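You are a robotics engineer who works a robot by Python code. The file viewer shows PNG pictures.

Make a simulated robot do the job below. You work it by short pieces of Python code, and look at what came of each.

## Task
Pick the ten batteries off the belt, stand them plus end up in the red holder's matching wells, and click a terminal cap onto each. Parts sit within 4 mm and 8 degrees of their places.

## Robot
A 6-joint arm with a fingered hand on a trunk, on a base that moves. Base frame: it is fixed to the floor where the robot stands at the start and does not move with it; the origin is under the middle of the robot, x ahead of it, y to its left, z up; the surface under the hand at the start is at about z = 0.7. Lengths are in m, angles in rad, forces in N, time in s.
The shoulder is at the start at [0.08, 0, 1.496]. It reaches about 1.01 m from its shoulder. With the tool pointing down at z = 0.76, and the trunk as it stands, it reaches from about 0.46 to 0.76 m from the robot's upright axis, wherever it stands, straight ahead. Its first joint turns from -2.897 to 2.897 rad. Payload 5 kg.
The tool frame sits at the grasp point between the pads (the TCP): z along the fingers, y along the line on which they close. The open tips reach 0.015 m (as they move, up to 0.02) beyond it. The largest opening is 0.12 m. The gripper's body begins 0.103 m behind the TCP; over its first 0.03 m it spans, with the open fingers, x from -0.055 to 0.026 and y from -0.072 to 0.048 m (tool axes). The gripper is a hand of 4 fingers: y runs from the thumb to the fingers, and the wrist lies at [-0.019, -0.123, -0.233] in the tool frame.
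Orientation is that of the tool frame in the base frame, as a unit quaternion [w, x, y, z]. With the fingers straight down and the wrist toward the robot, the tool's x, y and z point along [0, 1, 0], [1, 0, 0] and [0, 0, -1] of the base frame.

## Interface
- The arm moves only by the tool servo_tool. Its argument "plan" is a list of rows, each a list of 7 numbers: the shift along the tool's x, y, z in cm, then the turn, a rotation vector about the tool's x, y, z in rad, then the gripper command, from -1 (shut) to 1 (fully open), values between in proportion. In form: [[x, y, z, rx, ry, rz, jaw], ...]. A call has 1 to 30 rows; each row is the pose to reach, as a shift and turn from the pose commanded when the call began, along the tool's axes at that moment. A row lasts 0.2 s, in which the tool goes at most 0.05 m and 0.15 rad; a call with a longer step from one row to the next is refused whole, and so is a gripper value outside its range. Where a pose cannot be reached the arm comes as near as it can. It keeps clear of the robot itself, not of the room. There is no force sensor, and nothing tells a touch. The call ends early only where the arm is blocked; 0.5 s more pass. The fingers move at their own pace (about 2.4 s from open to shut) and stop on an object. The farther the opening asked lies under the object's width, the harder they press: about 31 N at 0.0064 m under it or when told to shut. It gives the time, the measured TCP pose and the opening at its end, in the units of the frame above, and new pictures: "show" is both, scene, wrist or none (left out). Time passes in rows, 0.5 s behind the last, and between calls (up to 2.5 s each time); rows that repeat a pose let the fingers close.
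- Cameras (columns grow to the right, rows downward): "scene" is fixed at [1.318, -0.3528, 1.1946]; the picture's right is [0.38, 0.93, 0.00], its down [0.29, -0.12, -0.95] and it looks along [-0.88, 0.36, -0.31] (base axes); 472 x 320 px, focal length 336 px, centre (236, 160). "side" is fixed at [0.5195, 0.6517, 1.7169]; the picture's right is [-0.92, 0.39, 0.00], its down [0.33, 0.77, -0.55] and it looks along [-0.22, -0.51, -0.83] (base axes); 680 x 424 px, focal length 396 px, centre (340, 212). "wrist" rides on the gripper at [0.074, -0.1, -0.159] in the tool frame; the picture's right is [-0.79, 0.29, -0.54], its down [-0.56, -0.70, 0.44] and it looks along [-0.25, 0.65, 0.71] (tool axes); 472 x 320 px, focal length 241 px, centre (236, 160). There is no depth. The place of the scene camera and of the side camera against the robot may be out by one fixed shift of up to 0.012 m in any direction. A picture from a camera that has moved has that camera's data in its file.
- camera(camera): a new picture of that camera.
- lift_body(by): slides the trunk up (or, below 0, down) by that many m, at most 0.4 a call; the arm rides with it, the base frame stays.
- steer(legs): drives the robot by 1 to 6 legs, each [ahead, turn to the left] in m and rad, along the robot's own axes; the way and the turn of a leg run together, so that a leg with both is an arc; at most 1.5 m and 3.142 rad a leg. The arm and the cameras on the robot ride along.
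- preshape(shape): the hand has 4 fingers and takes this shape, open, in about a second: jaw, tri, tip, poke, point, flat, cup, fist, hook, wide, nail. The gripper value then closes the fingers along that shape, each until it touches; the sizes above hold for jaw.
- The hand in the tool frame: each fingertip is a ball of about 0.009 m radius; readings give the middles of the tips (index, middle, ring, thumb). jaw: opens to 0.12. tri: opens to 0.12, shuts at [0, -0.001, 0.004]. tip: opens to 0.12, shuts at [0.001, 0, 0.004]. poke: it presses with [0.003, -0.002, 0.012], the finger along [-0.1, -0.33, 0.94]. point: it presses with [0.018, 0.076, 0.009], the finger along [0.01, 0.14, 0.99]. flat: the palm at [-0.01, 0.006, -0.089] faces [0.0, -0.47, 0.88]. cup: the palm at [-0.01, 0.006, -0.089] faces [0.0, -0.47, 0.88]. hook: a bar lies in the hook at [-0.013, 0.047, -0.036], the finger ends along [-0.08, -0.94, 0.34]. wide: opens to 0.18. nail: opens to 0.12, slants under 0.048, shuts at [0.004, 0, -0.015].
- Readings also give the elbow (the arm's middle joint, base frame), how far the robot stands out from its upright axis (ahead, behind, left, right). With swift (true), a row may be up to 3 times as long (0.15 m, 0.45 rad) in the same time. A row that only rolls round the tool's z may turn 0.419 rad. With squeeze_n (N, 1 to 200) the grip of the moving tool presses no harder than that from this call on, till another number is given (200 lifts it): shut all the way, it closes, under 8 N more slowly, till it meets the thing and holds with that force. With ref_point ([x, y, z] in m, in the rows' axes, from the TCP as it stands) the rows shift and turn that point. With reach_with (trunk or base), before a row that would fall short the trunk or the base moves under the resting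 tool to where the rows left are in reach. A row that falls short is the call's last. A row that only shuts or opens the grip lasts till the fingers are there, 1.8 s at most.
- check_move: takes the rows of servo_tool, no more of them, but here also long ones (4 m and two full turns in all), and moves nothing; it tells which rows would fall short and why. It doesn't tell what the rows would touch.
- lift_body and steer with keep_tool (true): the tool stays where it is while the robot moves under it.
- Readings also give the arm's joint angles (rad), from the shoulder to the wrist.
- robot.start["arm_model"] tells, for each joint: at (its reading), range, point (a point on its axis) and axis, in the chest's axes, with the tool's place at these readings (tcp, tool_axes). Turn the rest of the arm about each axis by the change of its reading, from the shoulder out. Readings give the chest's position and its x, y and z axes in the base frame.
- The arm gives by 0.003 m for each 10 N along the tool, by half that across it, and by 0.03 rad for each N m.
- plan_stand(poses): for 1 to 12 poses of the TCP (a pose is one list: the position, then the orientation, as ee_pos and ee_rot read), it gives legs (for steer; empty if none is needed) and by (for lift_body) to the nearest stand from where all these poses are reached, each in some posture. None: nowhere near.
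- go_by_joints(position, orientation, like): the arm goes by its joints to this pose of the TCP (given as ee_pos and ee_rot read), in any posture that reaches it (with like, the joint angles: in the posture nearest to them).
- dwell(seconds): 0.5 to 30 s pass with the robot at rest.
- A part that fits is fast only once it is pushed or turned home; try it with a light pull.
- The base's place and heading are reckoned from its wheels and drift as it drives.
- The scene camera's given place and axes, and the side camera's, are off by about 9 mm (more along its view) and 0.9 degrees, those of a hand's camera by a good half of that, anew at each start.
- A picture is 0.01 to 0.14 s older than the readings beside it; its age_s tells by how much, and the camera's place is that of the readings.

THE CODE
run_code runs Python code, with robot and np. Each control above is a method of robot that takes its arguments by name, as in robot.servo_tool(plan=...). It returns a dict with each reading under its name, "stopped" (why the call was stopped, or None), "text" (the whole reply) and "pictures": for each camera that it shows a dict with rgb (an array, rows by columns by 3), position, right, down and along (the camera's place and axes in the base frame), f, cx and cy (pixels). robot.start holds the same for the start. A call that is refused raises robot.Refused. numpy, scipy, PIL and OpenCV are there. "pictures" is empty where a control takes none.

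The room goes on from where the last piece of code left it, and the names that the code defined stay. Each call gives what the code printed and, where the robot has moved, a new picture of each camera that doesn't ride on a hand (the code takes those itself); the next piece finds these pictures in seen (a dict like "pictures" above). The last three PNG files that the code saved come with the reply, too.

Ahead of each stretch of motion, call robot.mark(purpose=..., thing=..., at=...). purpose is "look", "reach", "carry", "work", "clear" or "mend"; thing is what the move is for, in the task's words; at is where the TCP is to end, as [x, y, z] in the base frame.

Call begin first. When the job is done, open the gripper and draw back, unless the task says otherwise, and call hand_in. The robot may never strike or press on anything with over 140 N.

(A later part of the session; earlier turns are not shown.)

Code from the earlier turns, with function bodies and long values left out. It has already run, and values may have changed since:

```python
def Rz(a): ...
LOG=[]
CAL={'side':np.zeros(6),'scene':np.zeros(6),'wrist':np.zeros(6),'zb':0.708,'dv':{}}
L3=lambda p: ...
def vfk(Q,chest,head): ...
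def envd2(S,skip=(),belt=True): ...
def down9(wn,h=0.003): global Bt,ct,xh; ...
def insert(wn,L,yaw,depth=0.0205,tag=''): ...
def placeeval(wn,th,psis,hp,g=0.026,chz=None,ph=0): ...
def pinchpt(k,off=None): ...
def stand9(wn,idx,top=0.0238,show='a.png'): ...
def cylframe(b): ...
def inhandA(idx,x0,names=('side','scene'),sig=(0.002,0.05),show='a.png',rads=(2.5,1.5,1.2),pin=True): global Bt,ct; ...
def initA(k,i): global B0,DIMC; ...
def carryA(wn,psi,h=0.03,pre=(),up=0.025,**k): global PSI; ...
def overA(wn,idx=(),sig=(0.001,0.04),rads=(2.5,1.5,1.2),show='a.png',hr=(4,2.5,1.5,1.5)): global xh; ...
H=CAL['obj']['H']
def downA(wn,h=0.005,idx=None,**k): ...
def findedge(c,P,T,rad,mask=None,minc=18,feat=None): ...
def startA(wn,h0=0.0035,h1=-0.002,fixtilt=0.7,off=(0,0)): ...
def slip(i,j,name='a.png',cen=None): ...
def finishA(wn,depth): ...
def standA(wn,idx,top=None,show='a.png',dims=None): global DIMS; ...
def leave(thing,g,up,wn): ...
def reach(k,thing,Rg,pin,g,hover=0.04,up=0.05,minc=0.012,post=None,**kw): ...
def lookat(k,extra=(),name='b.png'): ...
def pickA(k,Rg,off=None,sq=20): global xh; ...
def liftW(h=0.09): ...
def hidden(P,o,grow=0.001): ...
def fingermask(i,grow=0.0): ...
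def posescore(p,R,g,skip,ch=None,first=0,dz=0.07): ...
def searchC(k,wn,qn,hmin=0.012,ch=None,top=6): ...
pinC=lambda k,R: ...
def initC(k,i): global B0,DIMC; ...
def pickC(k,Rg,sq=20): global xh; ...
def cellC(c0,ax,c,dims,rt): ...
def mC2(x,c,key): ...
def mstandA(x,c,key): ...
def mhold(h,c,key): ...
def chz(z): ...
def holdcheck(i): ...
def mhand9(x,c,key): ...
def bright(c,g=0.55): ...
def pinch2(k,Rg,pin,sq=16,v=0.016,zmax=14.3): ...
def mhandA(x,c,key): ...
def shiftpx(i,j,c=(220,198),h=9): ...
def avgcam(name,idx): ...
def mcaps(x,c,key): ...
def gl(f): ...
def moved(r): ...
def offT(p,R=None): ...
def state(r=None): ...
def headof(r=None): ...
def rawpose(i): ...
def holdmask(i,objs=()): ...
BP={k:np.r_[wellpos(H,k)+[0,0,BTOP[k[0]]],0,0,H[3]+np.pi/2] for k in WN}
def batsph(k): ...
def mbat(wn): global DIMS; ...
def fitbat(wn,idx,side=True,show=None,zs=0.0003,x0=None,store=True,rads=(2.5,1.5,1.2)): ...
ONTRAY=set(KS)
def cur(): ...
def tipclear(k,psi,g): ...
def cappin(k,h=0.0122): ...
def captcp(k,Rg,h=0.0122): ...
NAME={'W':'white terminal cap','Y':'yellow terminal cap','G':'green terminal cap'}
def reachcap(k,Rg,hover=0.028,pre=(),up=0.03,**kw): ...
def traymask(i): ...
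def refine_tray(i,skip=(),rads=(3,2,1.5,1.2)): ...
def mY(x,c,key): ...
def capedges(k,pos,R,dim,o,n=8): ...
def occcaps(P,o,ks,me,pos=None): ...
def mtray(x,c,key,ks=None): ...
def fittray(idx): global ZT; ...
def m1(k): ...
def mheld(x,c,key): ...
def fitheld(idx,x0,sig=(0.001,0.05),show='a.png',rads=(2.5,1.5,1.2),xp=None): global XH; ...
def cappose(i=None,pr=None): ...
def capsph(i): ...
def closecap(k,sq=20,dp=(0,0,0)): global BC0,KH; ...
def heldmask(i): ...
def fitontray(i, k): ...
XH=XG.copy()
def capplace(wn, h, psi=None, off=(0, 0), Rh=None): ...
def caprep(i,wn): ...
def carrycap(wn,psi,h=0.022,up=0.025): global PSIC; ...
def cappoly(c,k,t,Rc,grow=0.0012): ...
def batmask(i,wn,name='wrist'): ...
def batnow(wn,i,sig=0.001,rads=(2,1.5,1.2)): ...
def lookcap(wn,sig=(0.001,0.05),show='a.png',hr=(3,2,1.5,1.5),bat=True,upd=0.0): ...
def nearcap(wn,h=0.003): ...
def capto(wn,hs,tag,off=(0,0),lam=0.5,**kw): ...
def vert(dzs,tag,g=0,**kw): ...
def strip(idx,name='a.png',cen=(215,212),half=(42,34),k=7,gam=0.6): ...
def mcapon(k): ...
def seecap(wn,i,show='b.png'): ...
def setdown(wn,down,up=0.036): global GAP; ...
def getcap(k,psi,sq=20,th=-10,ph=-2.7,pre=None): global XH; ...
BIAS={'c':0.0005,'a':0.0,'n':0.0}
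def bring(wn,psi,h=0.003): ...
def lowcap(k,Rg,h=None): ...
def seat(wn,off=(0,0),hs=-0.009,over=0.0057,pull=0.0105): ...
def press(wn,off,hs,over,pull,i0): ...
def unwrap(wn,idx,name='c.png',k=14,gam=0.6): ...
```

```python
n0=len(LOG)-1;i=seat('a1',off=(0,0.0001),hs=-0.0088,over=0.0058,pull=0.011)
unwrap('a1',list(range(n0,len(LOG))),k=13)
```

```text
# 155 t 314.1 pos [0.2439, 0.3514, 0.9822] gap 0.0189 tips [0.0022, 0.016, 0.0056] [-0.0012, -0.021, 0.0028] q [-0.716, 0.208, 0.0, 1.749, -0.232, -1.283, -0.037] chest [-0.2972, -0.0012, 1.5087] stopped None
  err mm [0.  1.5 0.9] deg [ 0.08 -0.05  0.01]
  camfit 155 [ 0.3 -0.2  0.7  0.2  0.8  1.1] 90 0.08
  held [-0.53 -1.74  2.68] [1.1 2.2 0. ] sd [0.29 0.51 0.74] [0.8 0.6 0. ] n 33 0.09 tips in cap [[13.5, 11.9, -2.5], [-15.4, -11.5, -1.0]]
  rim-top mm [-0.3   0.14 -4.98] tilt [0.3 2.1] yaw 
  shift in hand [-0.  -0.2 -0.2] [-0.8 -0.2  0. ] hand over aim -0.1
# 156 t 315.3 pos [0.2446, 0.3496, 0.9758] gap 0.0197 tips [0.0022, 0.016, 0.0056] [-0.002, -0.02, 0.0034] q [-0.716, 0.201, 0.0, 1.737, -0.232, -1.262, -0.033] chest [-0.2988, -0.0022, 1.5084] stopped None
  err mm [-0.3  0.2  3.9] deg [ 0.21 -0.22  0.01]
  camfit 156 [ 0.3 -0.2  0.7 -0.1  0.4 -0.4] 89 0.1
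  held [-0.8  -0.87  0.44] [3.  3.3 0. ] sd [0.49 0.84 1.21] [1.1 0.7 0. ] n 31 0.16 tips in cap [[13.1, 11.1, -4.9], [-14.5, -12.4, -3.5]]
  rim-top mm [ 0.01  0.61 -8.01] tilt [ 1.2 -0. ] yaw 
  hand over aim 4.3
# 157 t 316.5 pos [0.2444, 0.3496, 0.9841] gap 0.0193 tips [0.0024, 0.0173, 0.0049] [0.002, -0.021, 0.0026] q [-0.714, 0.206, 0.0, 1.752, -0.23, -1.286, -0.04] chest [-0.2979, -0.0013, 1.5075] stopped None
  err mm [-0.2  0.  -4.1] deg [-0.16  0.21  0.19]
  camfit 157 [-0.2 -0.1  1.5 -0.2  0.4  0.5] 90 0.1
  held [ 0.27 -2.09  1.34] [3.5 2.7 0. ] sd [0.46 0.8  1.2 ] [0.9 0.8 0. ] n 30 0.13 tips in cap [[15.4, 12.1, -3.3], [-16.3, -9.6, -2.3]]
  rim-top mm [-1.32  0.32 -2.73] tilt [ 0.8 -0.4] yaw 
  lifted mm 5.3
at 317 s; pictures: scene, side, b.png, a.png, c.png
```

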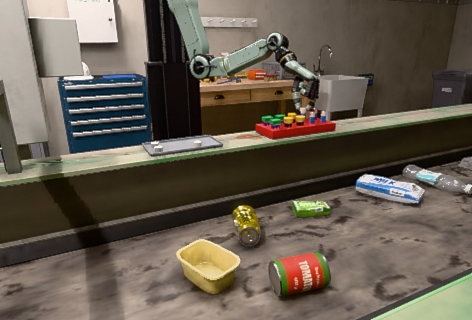

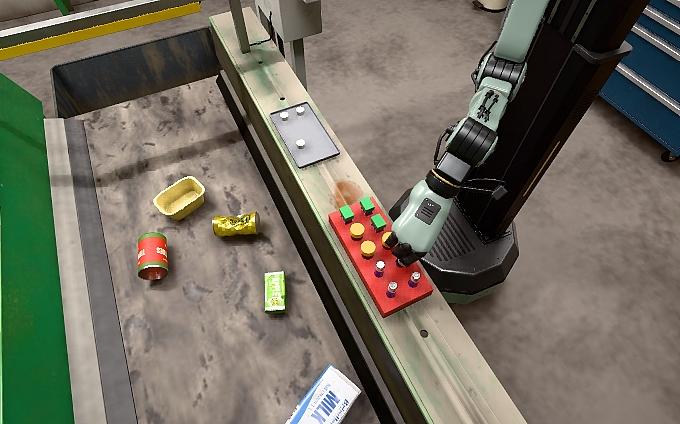

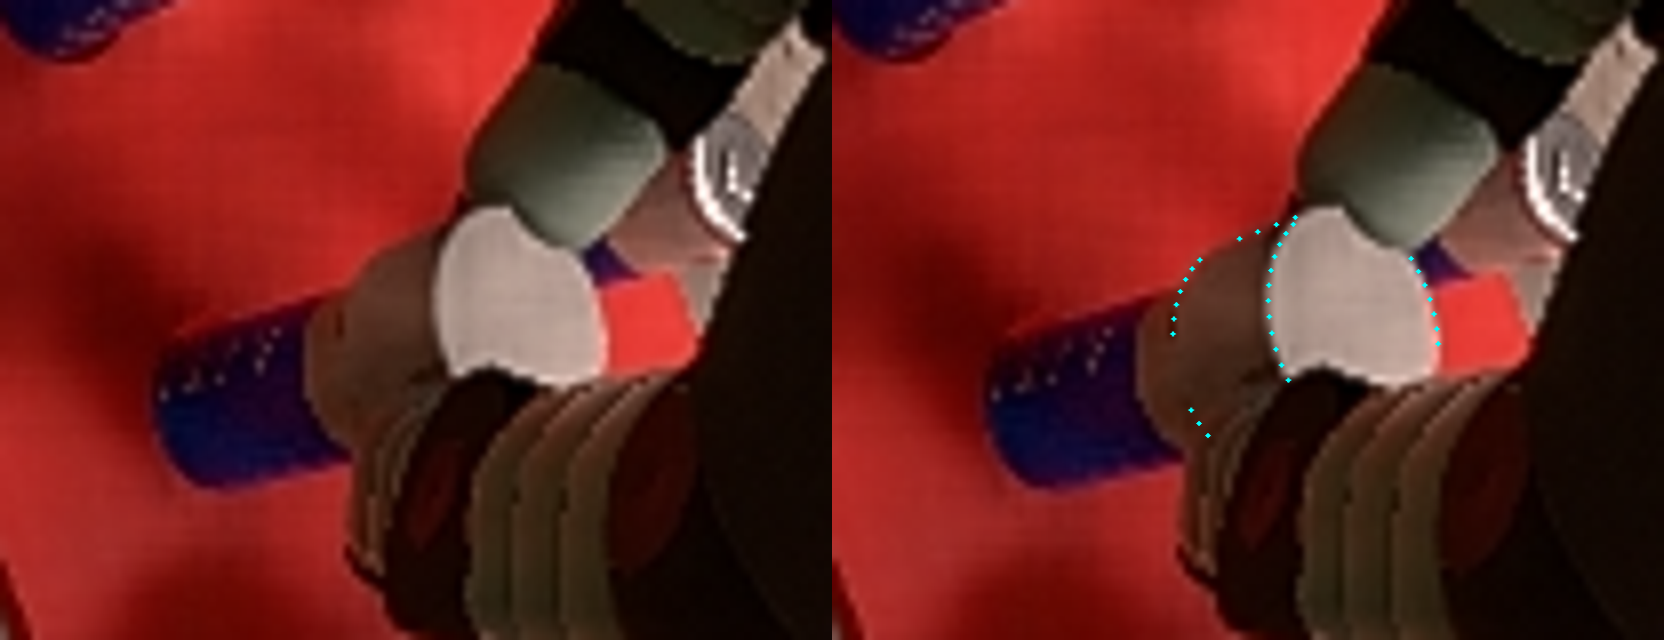

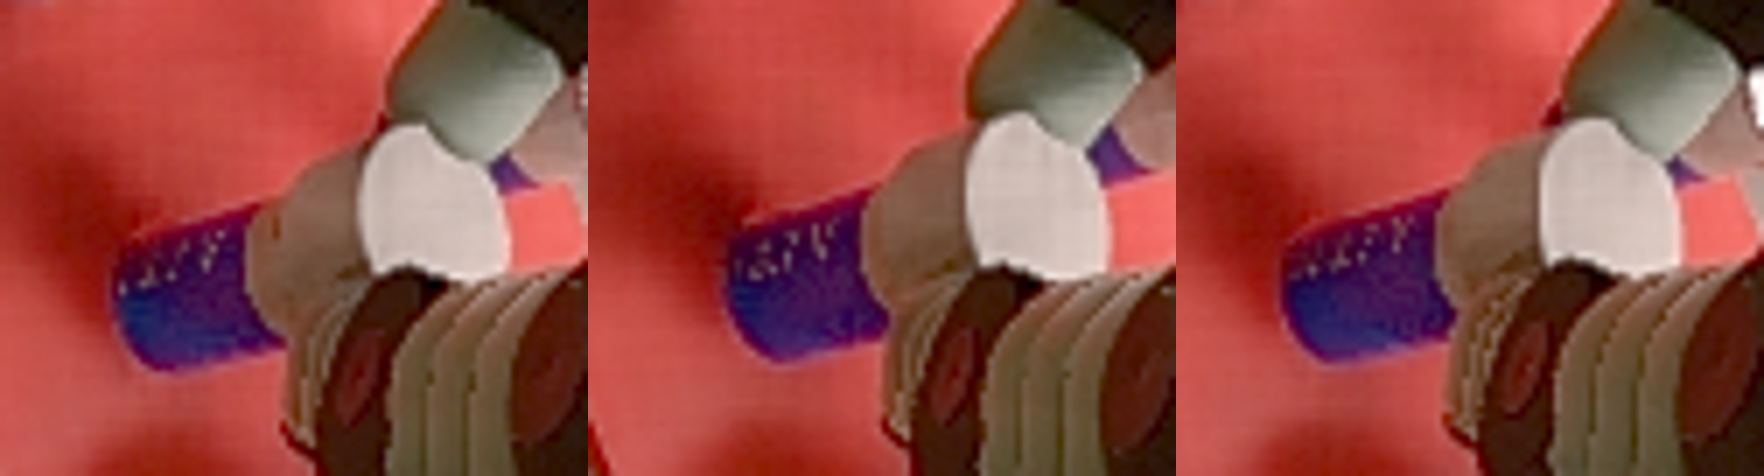

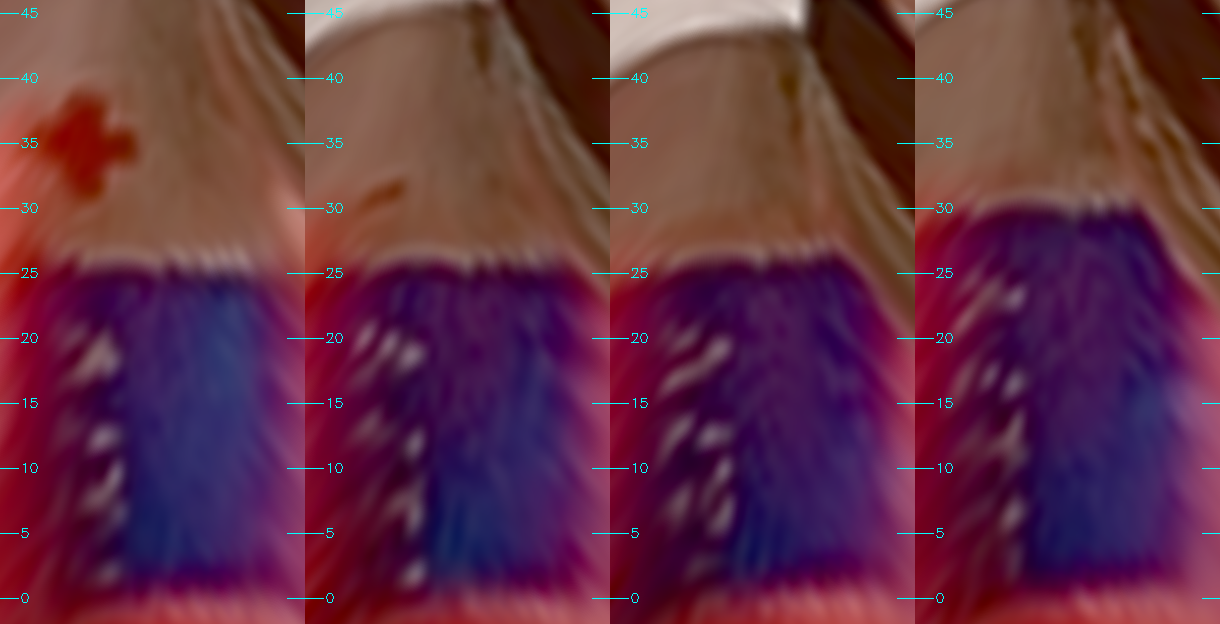

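```python
i=setdown('a1',0.0050)
i=getcap('W3',38,ph=-2.0,sq=18)
```

```text
# 158 t 317.2 pos [0.2455, 0.3497, 0.9785] gap 0.0188 tips [0.0024, 0.0173, 0.0049] [0.0011, -0.0202, 0.0041] q [-0.716, 0.204, 0.0, 1.744, -0.232, -1.276, -0.035] chest [-0.2977, -0.0011, 1.5075] stopped None
  err mm [0.2 1.1 0.8] deg [-0.03  0.02  0.05]
  check: every row is in reach
# 159 t 319.3 pos [0.2442, 0.3485, 1.0146] gap 0.0301 tips [0.0007, 0.024, 0.0048] [0.0, -0.026, 0.0048] q [-0.712, 0.23, 0.0, 1.817, -0.223, -1.37, -0.063] chest [-0.2979, -0.0013, 1.5075] stopped None
  err mm [-0.2 -0.7  0.2] deg [ 0.09 -0.05  0.05]
  camfit 159 [ 0.1 -0.   1.1 -0.8  0.5 -0.5] 92 0.09
  a1 cap top - well mm [ 0.4  0.8 46.9] over battery top 6.4 tilt [1.1 1.8] yaw 0.0 sd [0.5 0.1 0.6]
tip room (0.0889, 'W1')
rows 14 q end [ 0.35  0.2   1.66  0.49 -1.35 -1.05] lim margin [2.18 1.33 0.65 2.37 0.55 1.96] min|q6| 1.35 max dq [0.1  0.01 0.05 0.07 0.04 0.09]
  close: {('hand', 'ledge'): (0.034, 13), ('hand', 'tray'): (0.016, 13), ('hand', 'bat_a1'): (0.029, 0)}
  check: every row is in reach
# 160 t 322.4 pos [0.3257, -0.0877, 0.9484] gap 0.032 tips [0.0011, 0.0249, 0.0044] [-0.0004, -0.0272, 0.0037] q [0.344, 0.197, 0.0, 1.665, 0.485, -1.356, -1.042] chest [-0.2977, -0.0015, 1.5075] stopped None
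  err mm [-1.2  0.5  0.4] deg [-0.06  0.17 -0.03]
  camfit 160 [ 0.   0.1 -0.  -0.2 -0.2 -0.9] 40 0.18
  cap moved [ 0.02 -0.01 -0.  ] 0.0
  check: every row is in reach
# 161 t 323.8 pos [0.3275, -0.0897, 0.9207] gap 0.032 tips [0.0011, 0.0249, 0.0044] [-0.0004, -0.0272, 0.0037] q [0.346, 0.19, 0.0, 1.593, 0.494, -1.286, -1.084] chest [-0.2981, -0.0013, 1.5075] stopped None
  err mm [ 0.2 -1.8  0.7] deg [-0.2   0.06 -0.05]
  camfit 161 [ 0.   0.1 -0.   0.5 -0.4 -0.6] 38 0.15
  tips about cap (along, across, over floor) [[24.4, -0.4, 13.9], [-27.7, -1.7, 13.2]]
# 162 t 325.3 pos [0.3275, -0.0888, 0.9202] gap 0.0186 tips [0.0022, 0.0166, 0.0052] [-0.0014, -0.0197, 0.0024] q [0.346, 0.19, 0.0, 1.592, 0.494, -1.285, -1.084] chest [-0.2979, -0.0014, 1.5075] stopped None
  err mm [ 0.3 -0.4 -0.3] deg [-0.09  0.07 -0.04]
numpy/_core/fromnumeric.py:3860: RuntimeWarning: Mean of empty slice.
  return _methods._mean(a, axis=axis, dtype=dtype,
numpy/_core/_methods.py:144: RuntimeWarning: invalid value encountered in scalar divide
  ret = ret.dtype.type(ret / rcount)
  camfit 162 [0. 0. 0. 0. 0. 0.] 0 nan
  prior [1.18 0.02 2.55]
  held [ 2.65 -0.27  2.89] [-1.8  0.6  0. ] sd [0.24 0.39 0.63] [0.8 0.6 0. ] n 39 0.14 tips in cap [[14.4, 9.0, -1.2], [-13.8, -14.3, -0.0]]
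  tips over floor [11.7, 14.0]
  on tray [ 2.87 -0.69  2.24] [-1.4  0.6 -0. ]
at 325 s; pictures: scene, side, b.png, a.png
```

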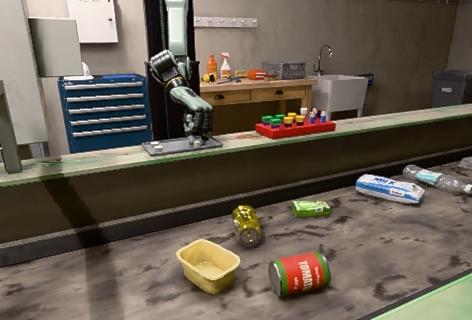

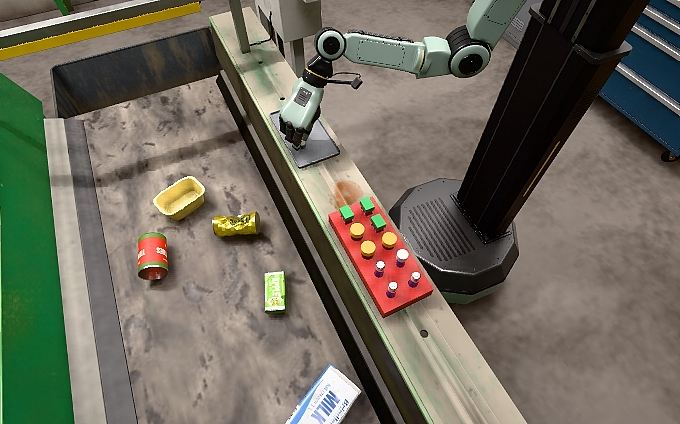

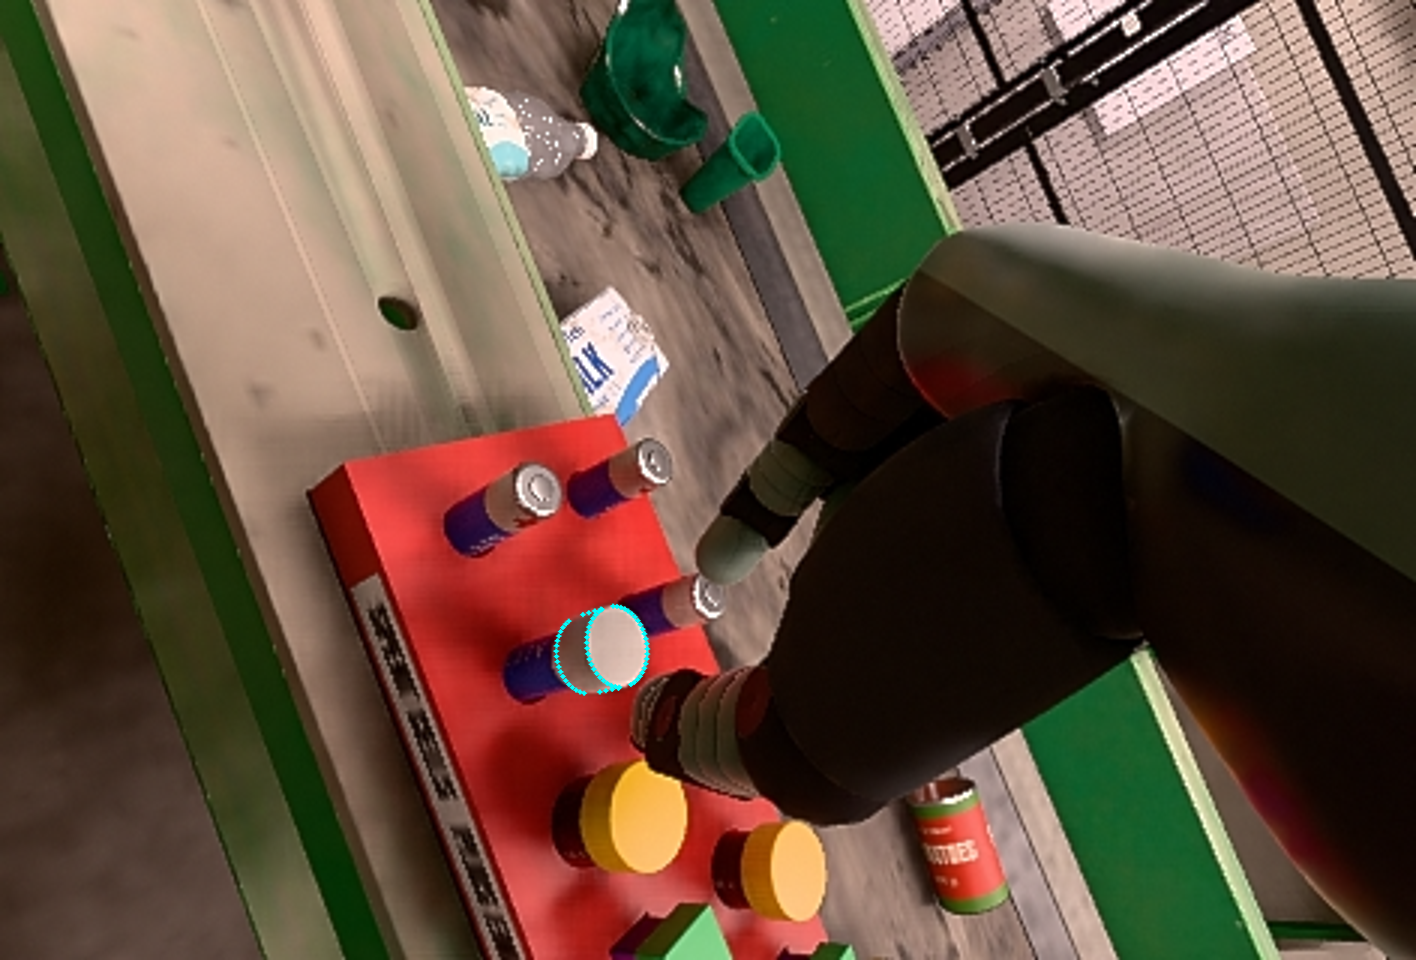

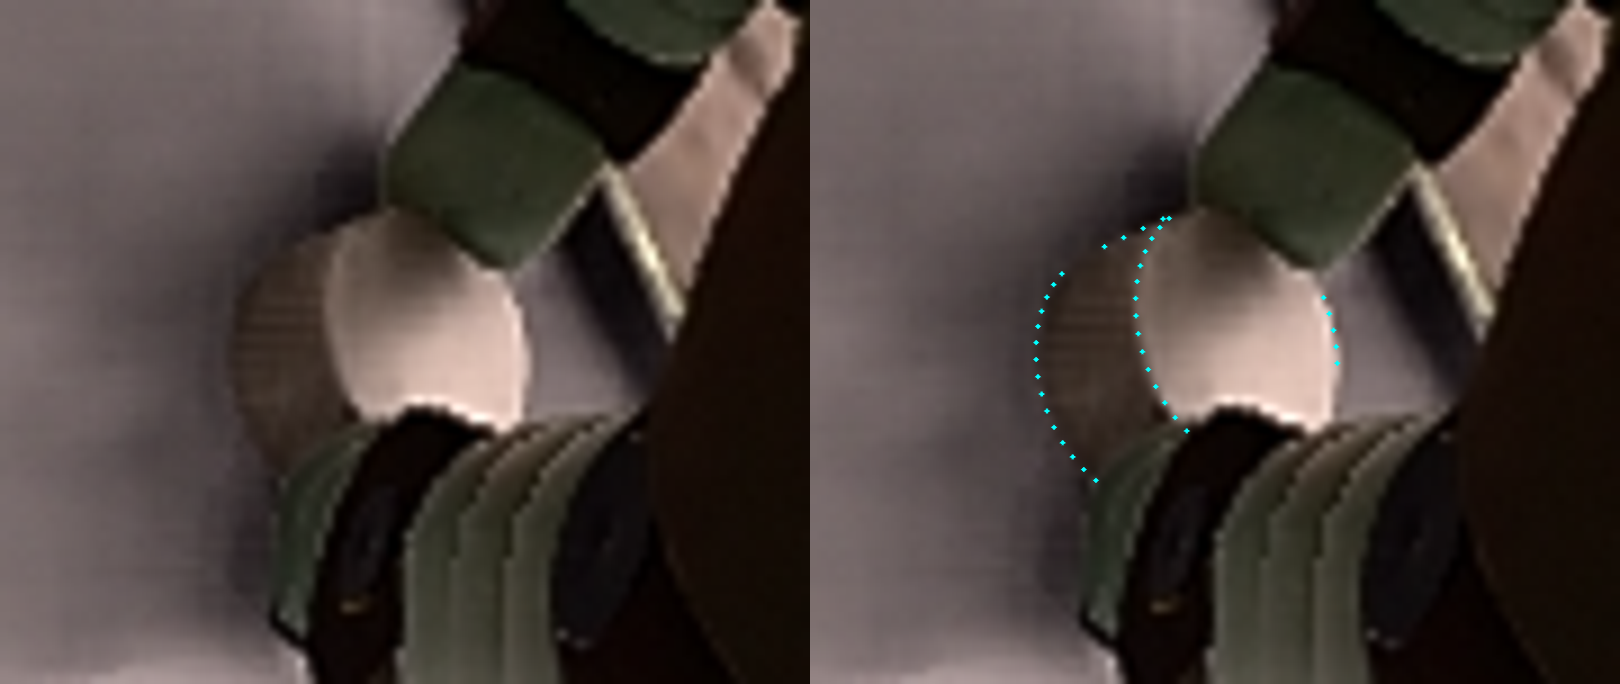

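```python
XH[:3]=[0.00272,-0.0004,0.0027];LOG[-1]['XH']=XH.copy();BIAS['a']=0.0002
e=bring('a2',38,h=0.0032)
```

```text
rows 17 q end [-0.61  0.32  1.68 -0.1  -1.28 -0.11] lim margin [2.26 1.34 0.75 2.37 0.56 1.92] min|q6| 1.28 max dq [0.09 0.02 0.05 0.06 0.04 0.09]
  close: {('hand', 'bat_a2'): (0.013, 16), ('hand', 'bat_a1'): (0.034, 16)}
  check: every row is in reach
# 163 t 329.1 pos [0.2979, 0.3502, 1.0096] gap 0.0185 tips [0.0022, 0.0166, 0.0052] [0.0017, -0.0205, 0.0033] q [-0.607, 0.314, 0.0, 1.677, -0.094, -1.281, -0.115] chest [-0.2977, -0.001, 1.5075] stopped None
  err mm [-1.4  0.1  0.7] deg [0.05 0.02 0.22]
  camfit 163 [-0.  -0.5  0.1  0.1 -0.1  0.6] 42 0.09
  held [ 3.37 -0.58  3.36] [ 2.4  0.3 -0. ] sd [0.22 0.38 0.6 ] [0.8 0.6 0. ] n 39 0.07 tips in cap [[15.0, 8.5, -1.3], [-15.5, -12.7, 0.2]]
  battery now - before mm [-0.07 -0.19  0.01] yaw 0.0 sd [0.18 0.1 ] n 38 0.28
  rim-top mm [-1.78  1.73 21.37] tilt [-0.3 -3.8] yaw 
rows 4 q end [-0.63  0.33  1.62 -0.16 -1.27 -0.11] lim margin [2.23 1.47 0.9  2.71 0.72 2.89] min|q6| 1.27 max dq [0.01 0.01 0.03 0.04 0.01 0.  ]
  close: {('hand', 'bat_a4'): (0.033, 3), ('hand', 'bat_c3'): (0.027, 3), ('hand', 'bat_a1'): (0.025, 3)}
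  check: every row is in reach
# 164 t 330.2 pos [0.3018, 0.3504, 0.9899] gap 0.0185 tips [0.0022, 0.0166, 0.0052] [0.0013, -0.0195, 0.0029] q [-0.634, 0.332, 0.0, 1.604, -0.164, -1.267, -0.106] chest [-0.2977, -0.0011, 1.5075] stopped None
  err mm [ 1.4  0.8 -1.1] deg [-0.27 -0.15 -0.05]
  camfit 164 [ 0.  -0.1  0.2  0.1  0.  -0. ] 42 0.05
  held [ 3.1  -0.71  3.25] [2.2 0.7 0. ] sd [0.13 0.23 0.32] [0.6 0.6 0. ] n 37 0.15 tips in cap [[15.0, 8.8, -1.4], [-14.5, -12.1, 0.4]]
  battery now - before mm [-0.38 -0.14  0.  ] yaw 0.0 sd [0.19 0.12] n 25 0.19
  rim-top mm [1.28 0.28 2.25] tilt [0.3 0.4] yaw
at 330 s; pictures: scene, side, a.png
```

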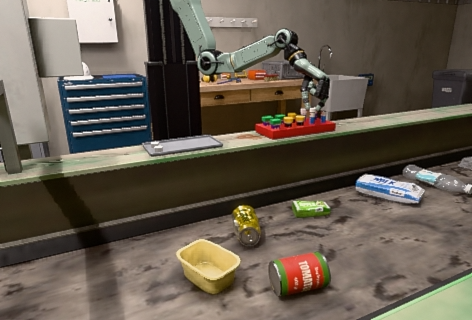

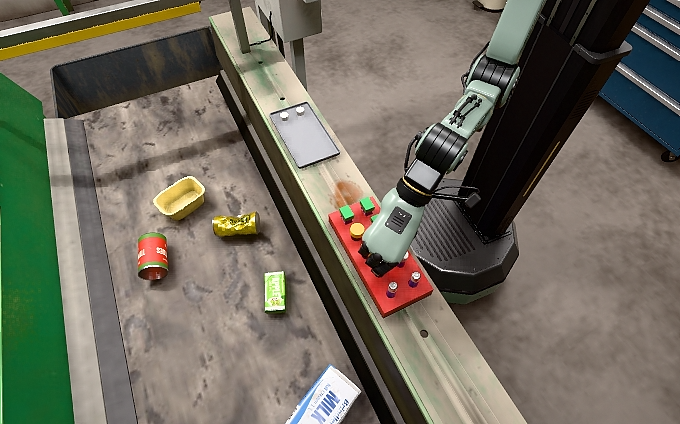

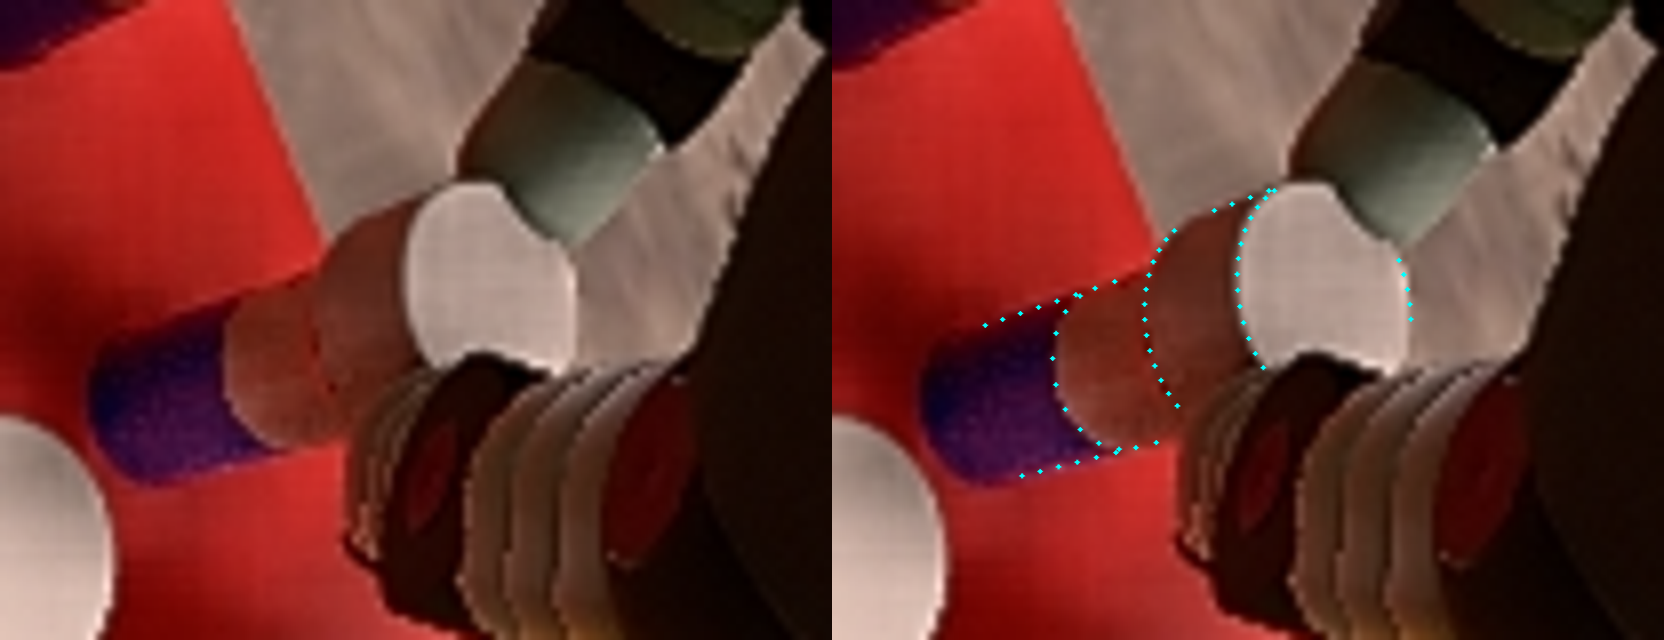

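```python
LOG[-1]['lam']=0.2
n0=len(LOG)-1;i=seat('a2',off=(-0.0002,-0.0001),hs=-0.0086,over=0.0058,pull=0.0108)
unwrap('a2',list(range(n0,len(LOG))),k=13)
```

```text
# 165 t 331.1 pos [0.3004, 0.3498, 0.9845] gap 0.0185 tips [0.0022, 0.0166, 0.0052] [0.0013, -0.0195, 0.0029] q [-0.634, 0.323, 0.0, 1.597, -0.164, -1.25, -0.103] chest [-0.2976, -0.0011, 1.5075] stopped None
  err mm [0.7 0.  1.2] deg [ 0.02 -0.13  0.03]
  camfit 165 [ 0.  -0.2  0.6  0.1  0.2  0.5] 42 0.06
  held [ 3.22 -0.92  2.96] [2.1 1.1 0. ] sd [0.25 0.45 0.7 ] [0.8 0.7 0. ] n 36 0.18 tips in cap [[15.3, 8.8, -1.5], [-14.2, -12.1, -0.0]]
  rim-top mm [-0.04 -0.38 -4.1 ] tilt [0.6 0.5] yaw 
  shift in hand [ 0.1 -0.2 -0.3] [-0.1  0.4  0. ] hand over aim 0.7
# 166 t 332.3 pos [0.2998, 0.3503, 0.9777] gap 0.0185 tips [0.0022, 0.0166, 0.0052] [0.0006, -0.0193, 0.0026] q [-0.634, 0.318, 0.0, 1.581, -0.166, -1.227, -0.098] chest [-0.2991, -0.0019, 1.5072] stopped None
  err mm [-0.6  0.2  4.1] deg [ 0.14 -0.22 -0.04]
  camfit 166 [ 0.2 -0.   0.3 -0.3  0.5  0.3] 42 0.06
  held [1.63 0.37 2.69] [4.  0.5 0. ] sd [0.34 0.59 0.91] [0.8 0.6 0. ] n 36 0.14 tips in cap [[13.4, 9.2, -2.6], [-15.6, -12.0, 0.4]]
  rim-top mm [  1.37  -0.41 -10.04] tilt [-0.2 -1.5] yaw 
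  hand over aim 3.7
# 167 t 333.1 pos [0.3002, 0.3481, 0.9836] gap 0.0183 tips [0.0022, 0.0166, 0.0052] [0.0007, -0.02, 0.0032] q [-0.634, 0.319, 0.0, 1.6, -0.164, -1.25, -0.103] chest [-0.2981, -0.0007, 1.5073] stopped None
  err mm [-0.4 -1.2 -4.3] deg [-0.15  0.11  0.04]
  camfit 167 [-0.2 -0.2  0.2 -0.1 -0.6  0.1] 42 0.05
  held [ 2.72 -0.17  3.94] [3.3 0.3 0. ] sd [0.37 0.67 1.04] [0.8 0.7 0. ] n 40 0.14 tips in cap [[14.2, 8.9, -1.1], [-15.3, -12.8, 1.1]]
  rim-top mm [ 0.11 -0.82 -5.11] tilt [-0.2 -0.7] yaw 
  lifted mm 4.9
at 333 s; pictures: scene, side, b.png, a.png, c.png
```

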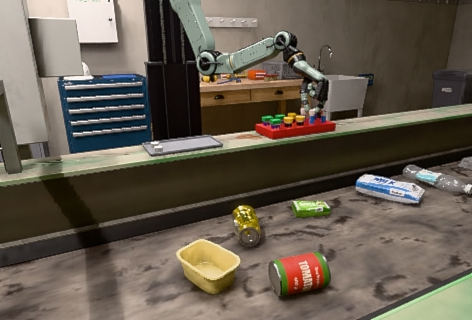

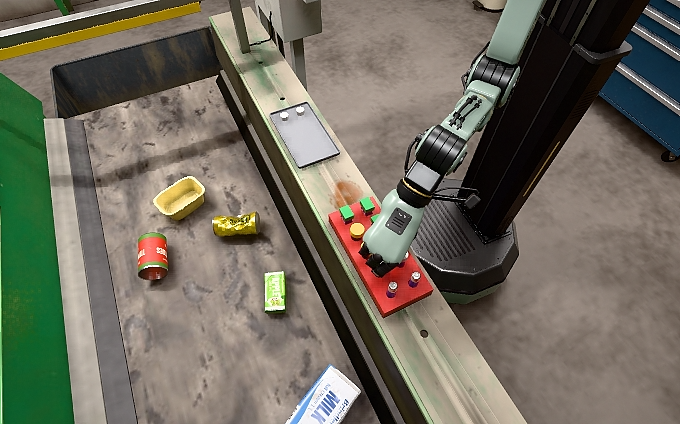

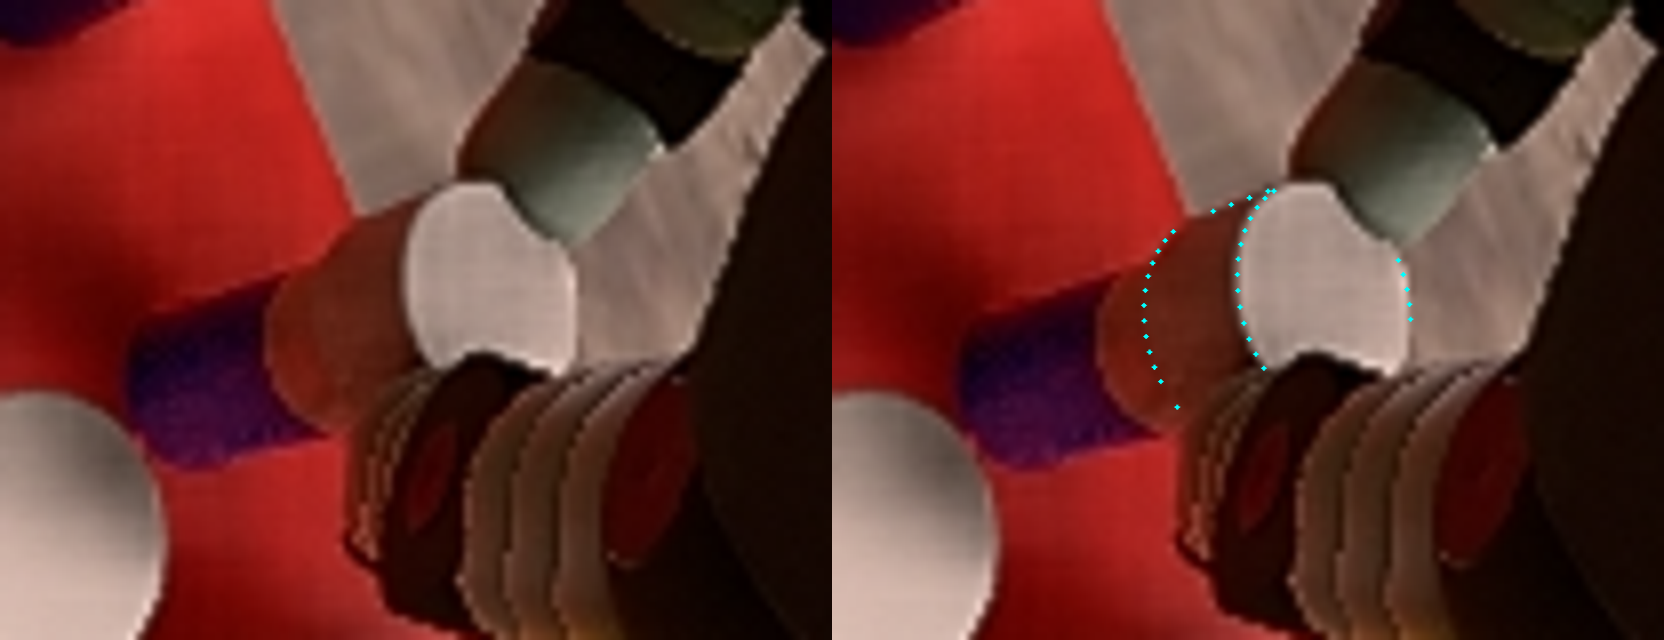

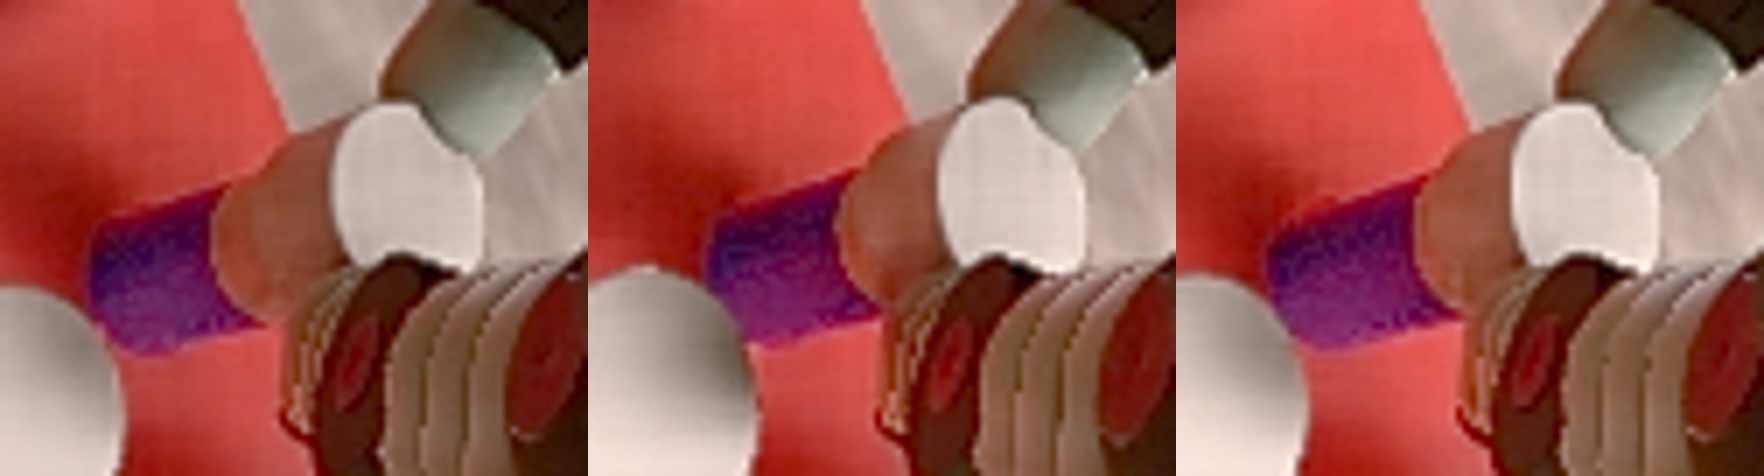

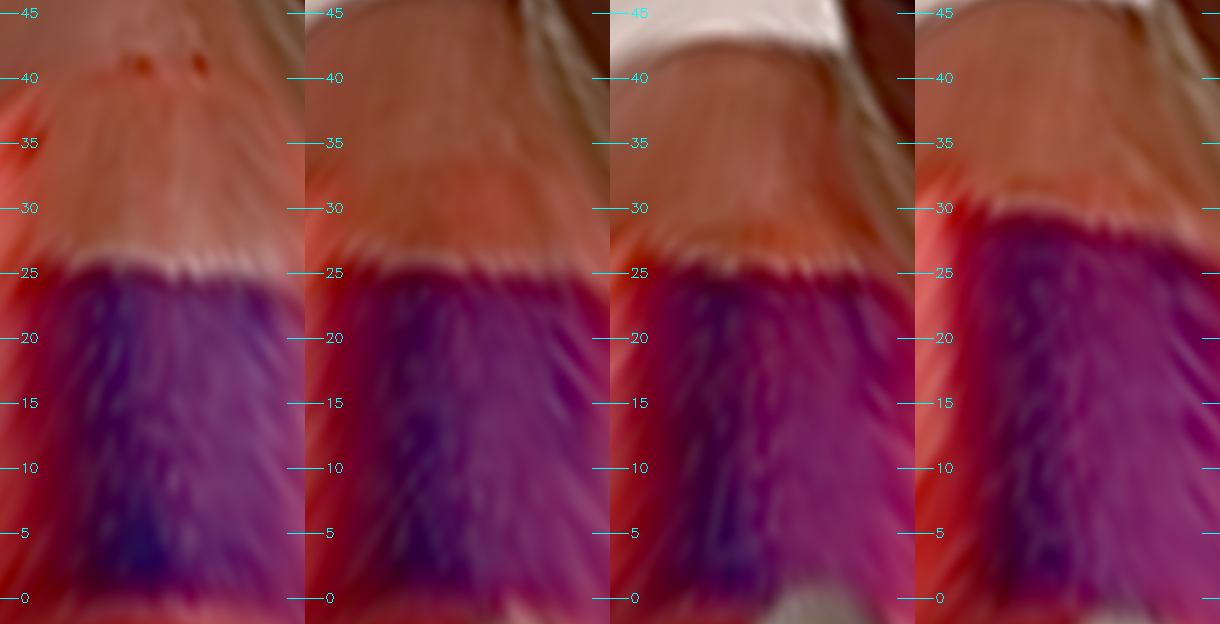

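```python
import warnings;warnings.filterwarnings('ignore')
i=setdown('a2',0.0044)
for wn in ('a3','a4'): fitbat(wn,[87,97,107,152,159,163,i],zs=0.0002)
i=getcap('W2',38,ph=-2.0,sq=18)
```

```text
# 168 t 333.8 pos [0.2993, 0.3507, 0.9792] gap 0.0183 tips [0.0022, 0.0166, 0.0052] [0.0007, -0.02, 0.0032] q [-0.635, 0.318, 0.0, 1.592, -0.166, -1.239, -0.099] chest [-0.298, -0.0006, 1.5074] stopped None
  err mm [-0.4  1.6  0.6] deg [ 0.02 -0.03  0.  ]
  check: every row is in reach
# 169 t 335.9 pos [0.3001, 0.3494, 1.0166] gap 0.0306 tips [0.0008, 0.0251, 0.0052] [-0.0004, -0.0251, 0.0033] q [-0.634, 0.34, 0.0, 1.667, -0.161, -1.335, -0.117] chest [-0.298, -0.0007, 1.5074] stopped None
  err mm [ 0.3 -1.1  0.6] deg [ 0.02 -0.05  0.01]
  camfit 169 [-0.2 -0.3  0.1  0.5 -0.5  0.2] 42 0.07
  a2 cap top - well mm [-0.3 -1.2 45.9] over battery top 5.1 tilt [1.3 0.8] yaw 0.0 sd [0.5 0.1 0.6]
a3 top-well mm [-1.03  1.25 40.46] tilt [-0.4  0.4] yaw 0.0 sd [0.09 0.07 0.12] [(87, 47, 0.35), (97, 47, 0.32), (107, 47, 0.6), (152, 47, 0.43), (159, 47, 0.35), (163, 47, 0.59), (169, 47, 0.51), (79, 47, 0.35)]
a4 top-well mm [-0.93 -0.23 40.84] tilt [-0.2  0.7] yaw 0.0 sd [0.12 0.07 0.12] [(87, 47, 0.2), (97, 47, 0.21), (107, 47, 0.34), (152, 47, 0.26), (159, 47, 0.22), (163, 47, 0.37), (169, 47, 0.46), (79, 47, 0.48)]
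tip room (0.0108, 'W1')
rows 17 q end [ 0.63  0.25  1.59  0.61 -1.48 -1.29] lim margin [2.23 1.38 0.75 2.26 0.45 1.71] min|q6| 1.34 max dq [0.1  0.02 0.05 0.07 0.04 0.08]
  close: {('hand', 'ledge'): (0.034, 16), ('hand', 'tray'): (0.016, 16), ('hand', 'bat_a2'): (0.027, 0)}
  check: every row is in reach
# 170 t 339.7 pos [0.2841, -0.2125, 0.9457] gap 0.0319 tips [0.0008, 0.0251, 0.0052] [-0.0005, -0.0273, 0.0048] q [0.628, 0.248, 0.0, 1.587, 0.606, -1.477, -1.292] chest [-0.2982, -0.001, 1.5074] stopped None
  err mm [-1.3  1.5 -1.8] deg [ 0.16  0.1  -0.03]
  camfit 170 [ 0.2 -0.4 -0.4 -0.1  0.8 -0.3] 77 0.14
  cap moved [-0.08  0.12 -0.  ] 0.0
  check: every row is in reach
# 171 t 340.8 pos [0.2856, -0.2134, 0.9219] gap 0.032 tips [0.0008, 0.0251, 0.0052] [-0.0005, -0.0273, 0.0048] q [0.628, 0.246, 0.0, 1.517, 0.609, -1.415, -1.333] chest [-0.2983, -0.0009, 1.5075] stopped None
  err mm [ 0.2 -0.   1.2] deg [ 0.1   0.11 -0.1 ]
  camfit 171 [-0.  -0.3 -0.4  0.1  0.4  0.2] 51 0.2
  tips about cap (along, across, over floor) [[25.5, -0.2, 13.0], [-26.9, -1.4, 11.8]]
# 172 t 342.3 pos [0.2857, -0.2133, 0.9215] gap 0.0162 tips [0.0036, 0.0147, 0.0052] [-0.0024, -0.0206, 0.0034] q [0.628, 0.244, 0.0, 1.517, 0.609, -1.414, -1.333] chest [-0.2983, -0.0009, 1.5074] stopped None
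  err mm [0.1 0.4 0.2] deg [ 0.01  0.04 -0.08]
  prior [ 0.4  -0.35  2.82]
  held [ 0.94 -1.03  3.3 ] [-2.1  1.4  0. ] sd [0.25 0.38 0.62] [0.8 0.5 0. ] n 37 0.14 tips in cap [[11.7, 10.9, -1.1], [-14.2, -13.8, -1.1]]
  tips over floor [11.6, 13.2]
  on tray [ 1.13 -1.46  2.67] [-1.5  1.2 -0. ]
at 342 s; pictures: scene, side, b.png, a.png
```

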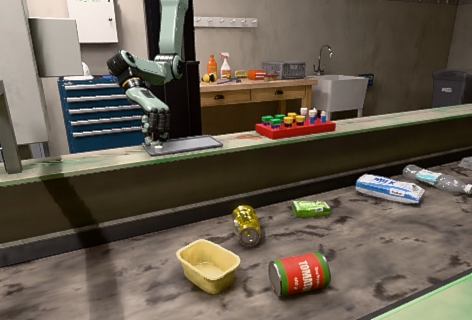

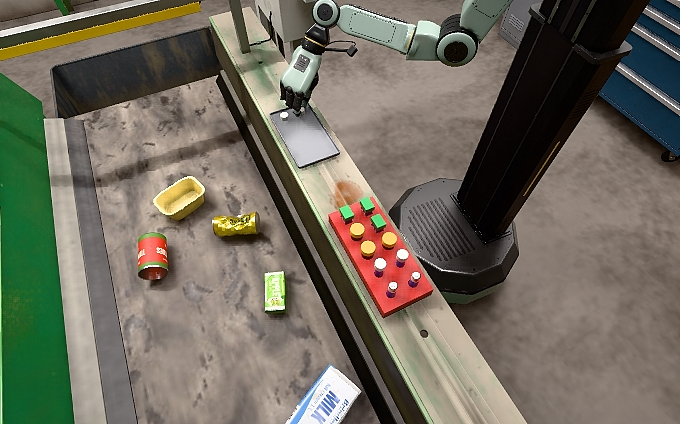

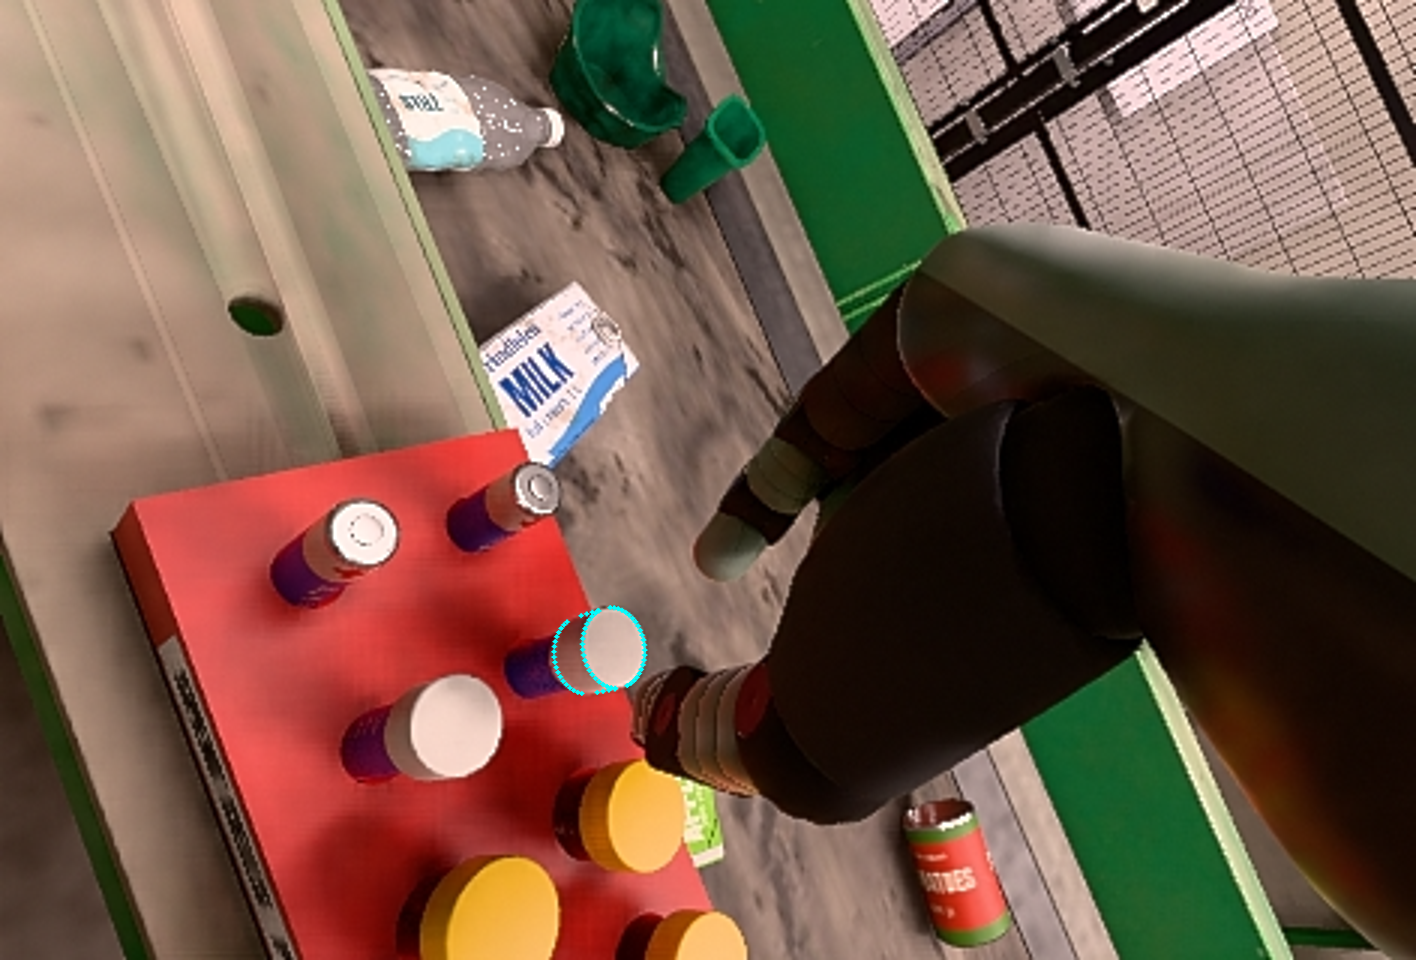

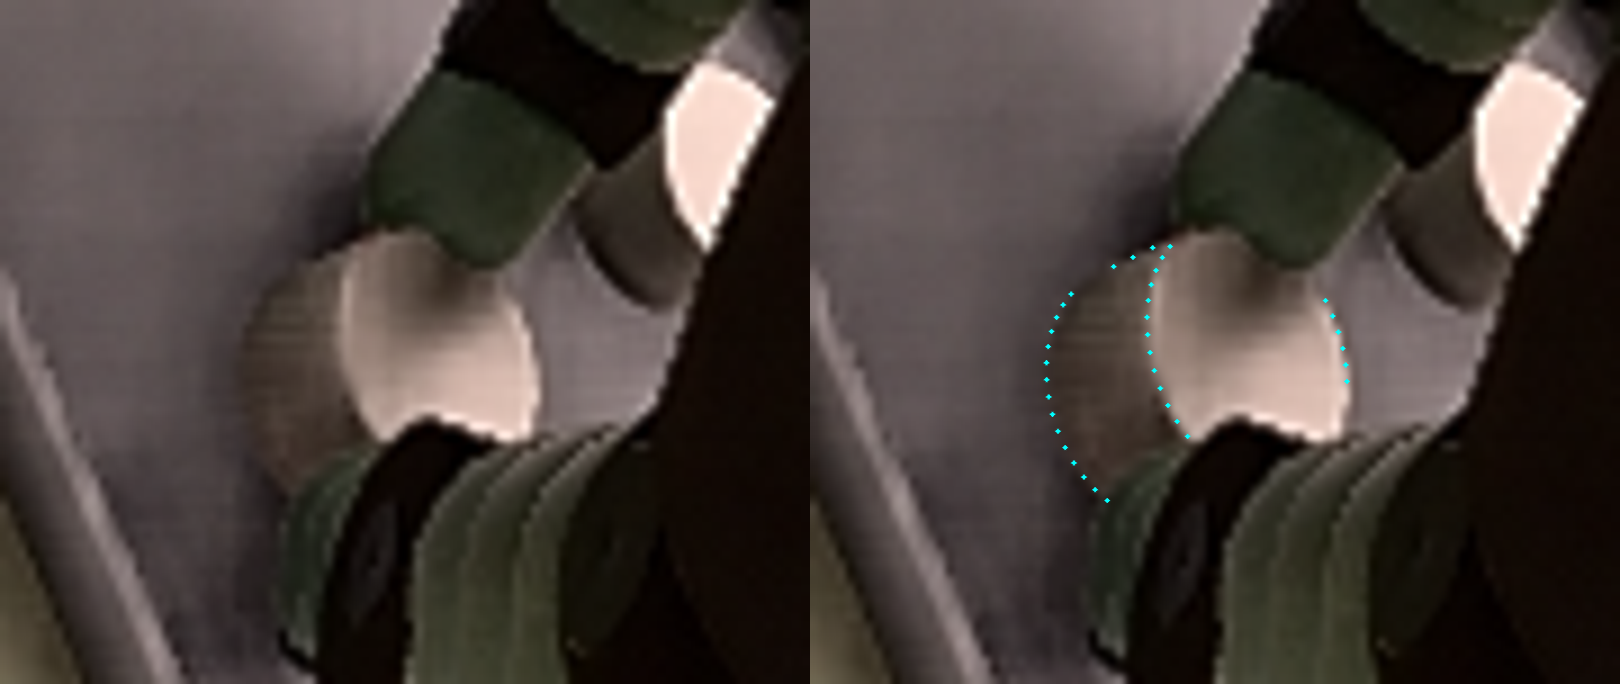

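```python
robot.mark(purpose='carry',thing=NAME['W'],at=L3(capplace('a3',-0.009,38)[0]))
i=vert([0.004,0.011],'W2lift',squeeze_n=15);LOG[i]['on']=set(ONTRAY);CAL['dv'][i]=CAL['dv'][i-1];fitheld([i],XH,sig=(0.001,0.06));LOG[i]['XH']=XH.copy()
```

```text
# 173 t 343.2 pos [0.2859, -0.2158, 0.9306] gap 0.0172 tips [0.0016, 0.0165, 0.0047] [-0.0003, -0.0224, 0.0039] q [0.628, 0.246, 0.0, 1.545, 0.607, -1.438, -1.318] chest [-0.2981, -0.0009, 1.5074] stopped None
  err mm [ 0.5 -1.1 -1.2] deg [-0.04 -0.03 -0.03]
  held [ 1.51 -1.28  3.9 ] [-3.3  0.7  0. ] sd [0.24 0.39 0.64] [1.  0.7 0. ] n 38 0.18 tips in cap [[14.7, 10.1, 0.6], [-16.4, -13.4, -1.4]]
at 343 s; pictures: scene, side, a.png
```

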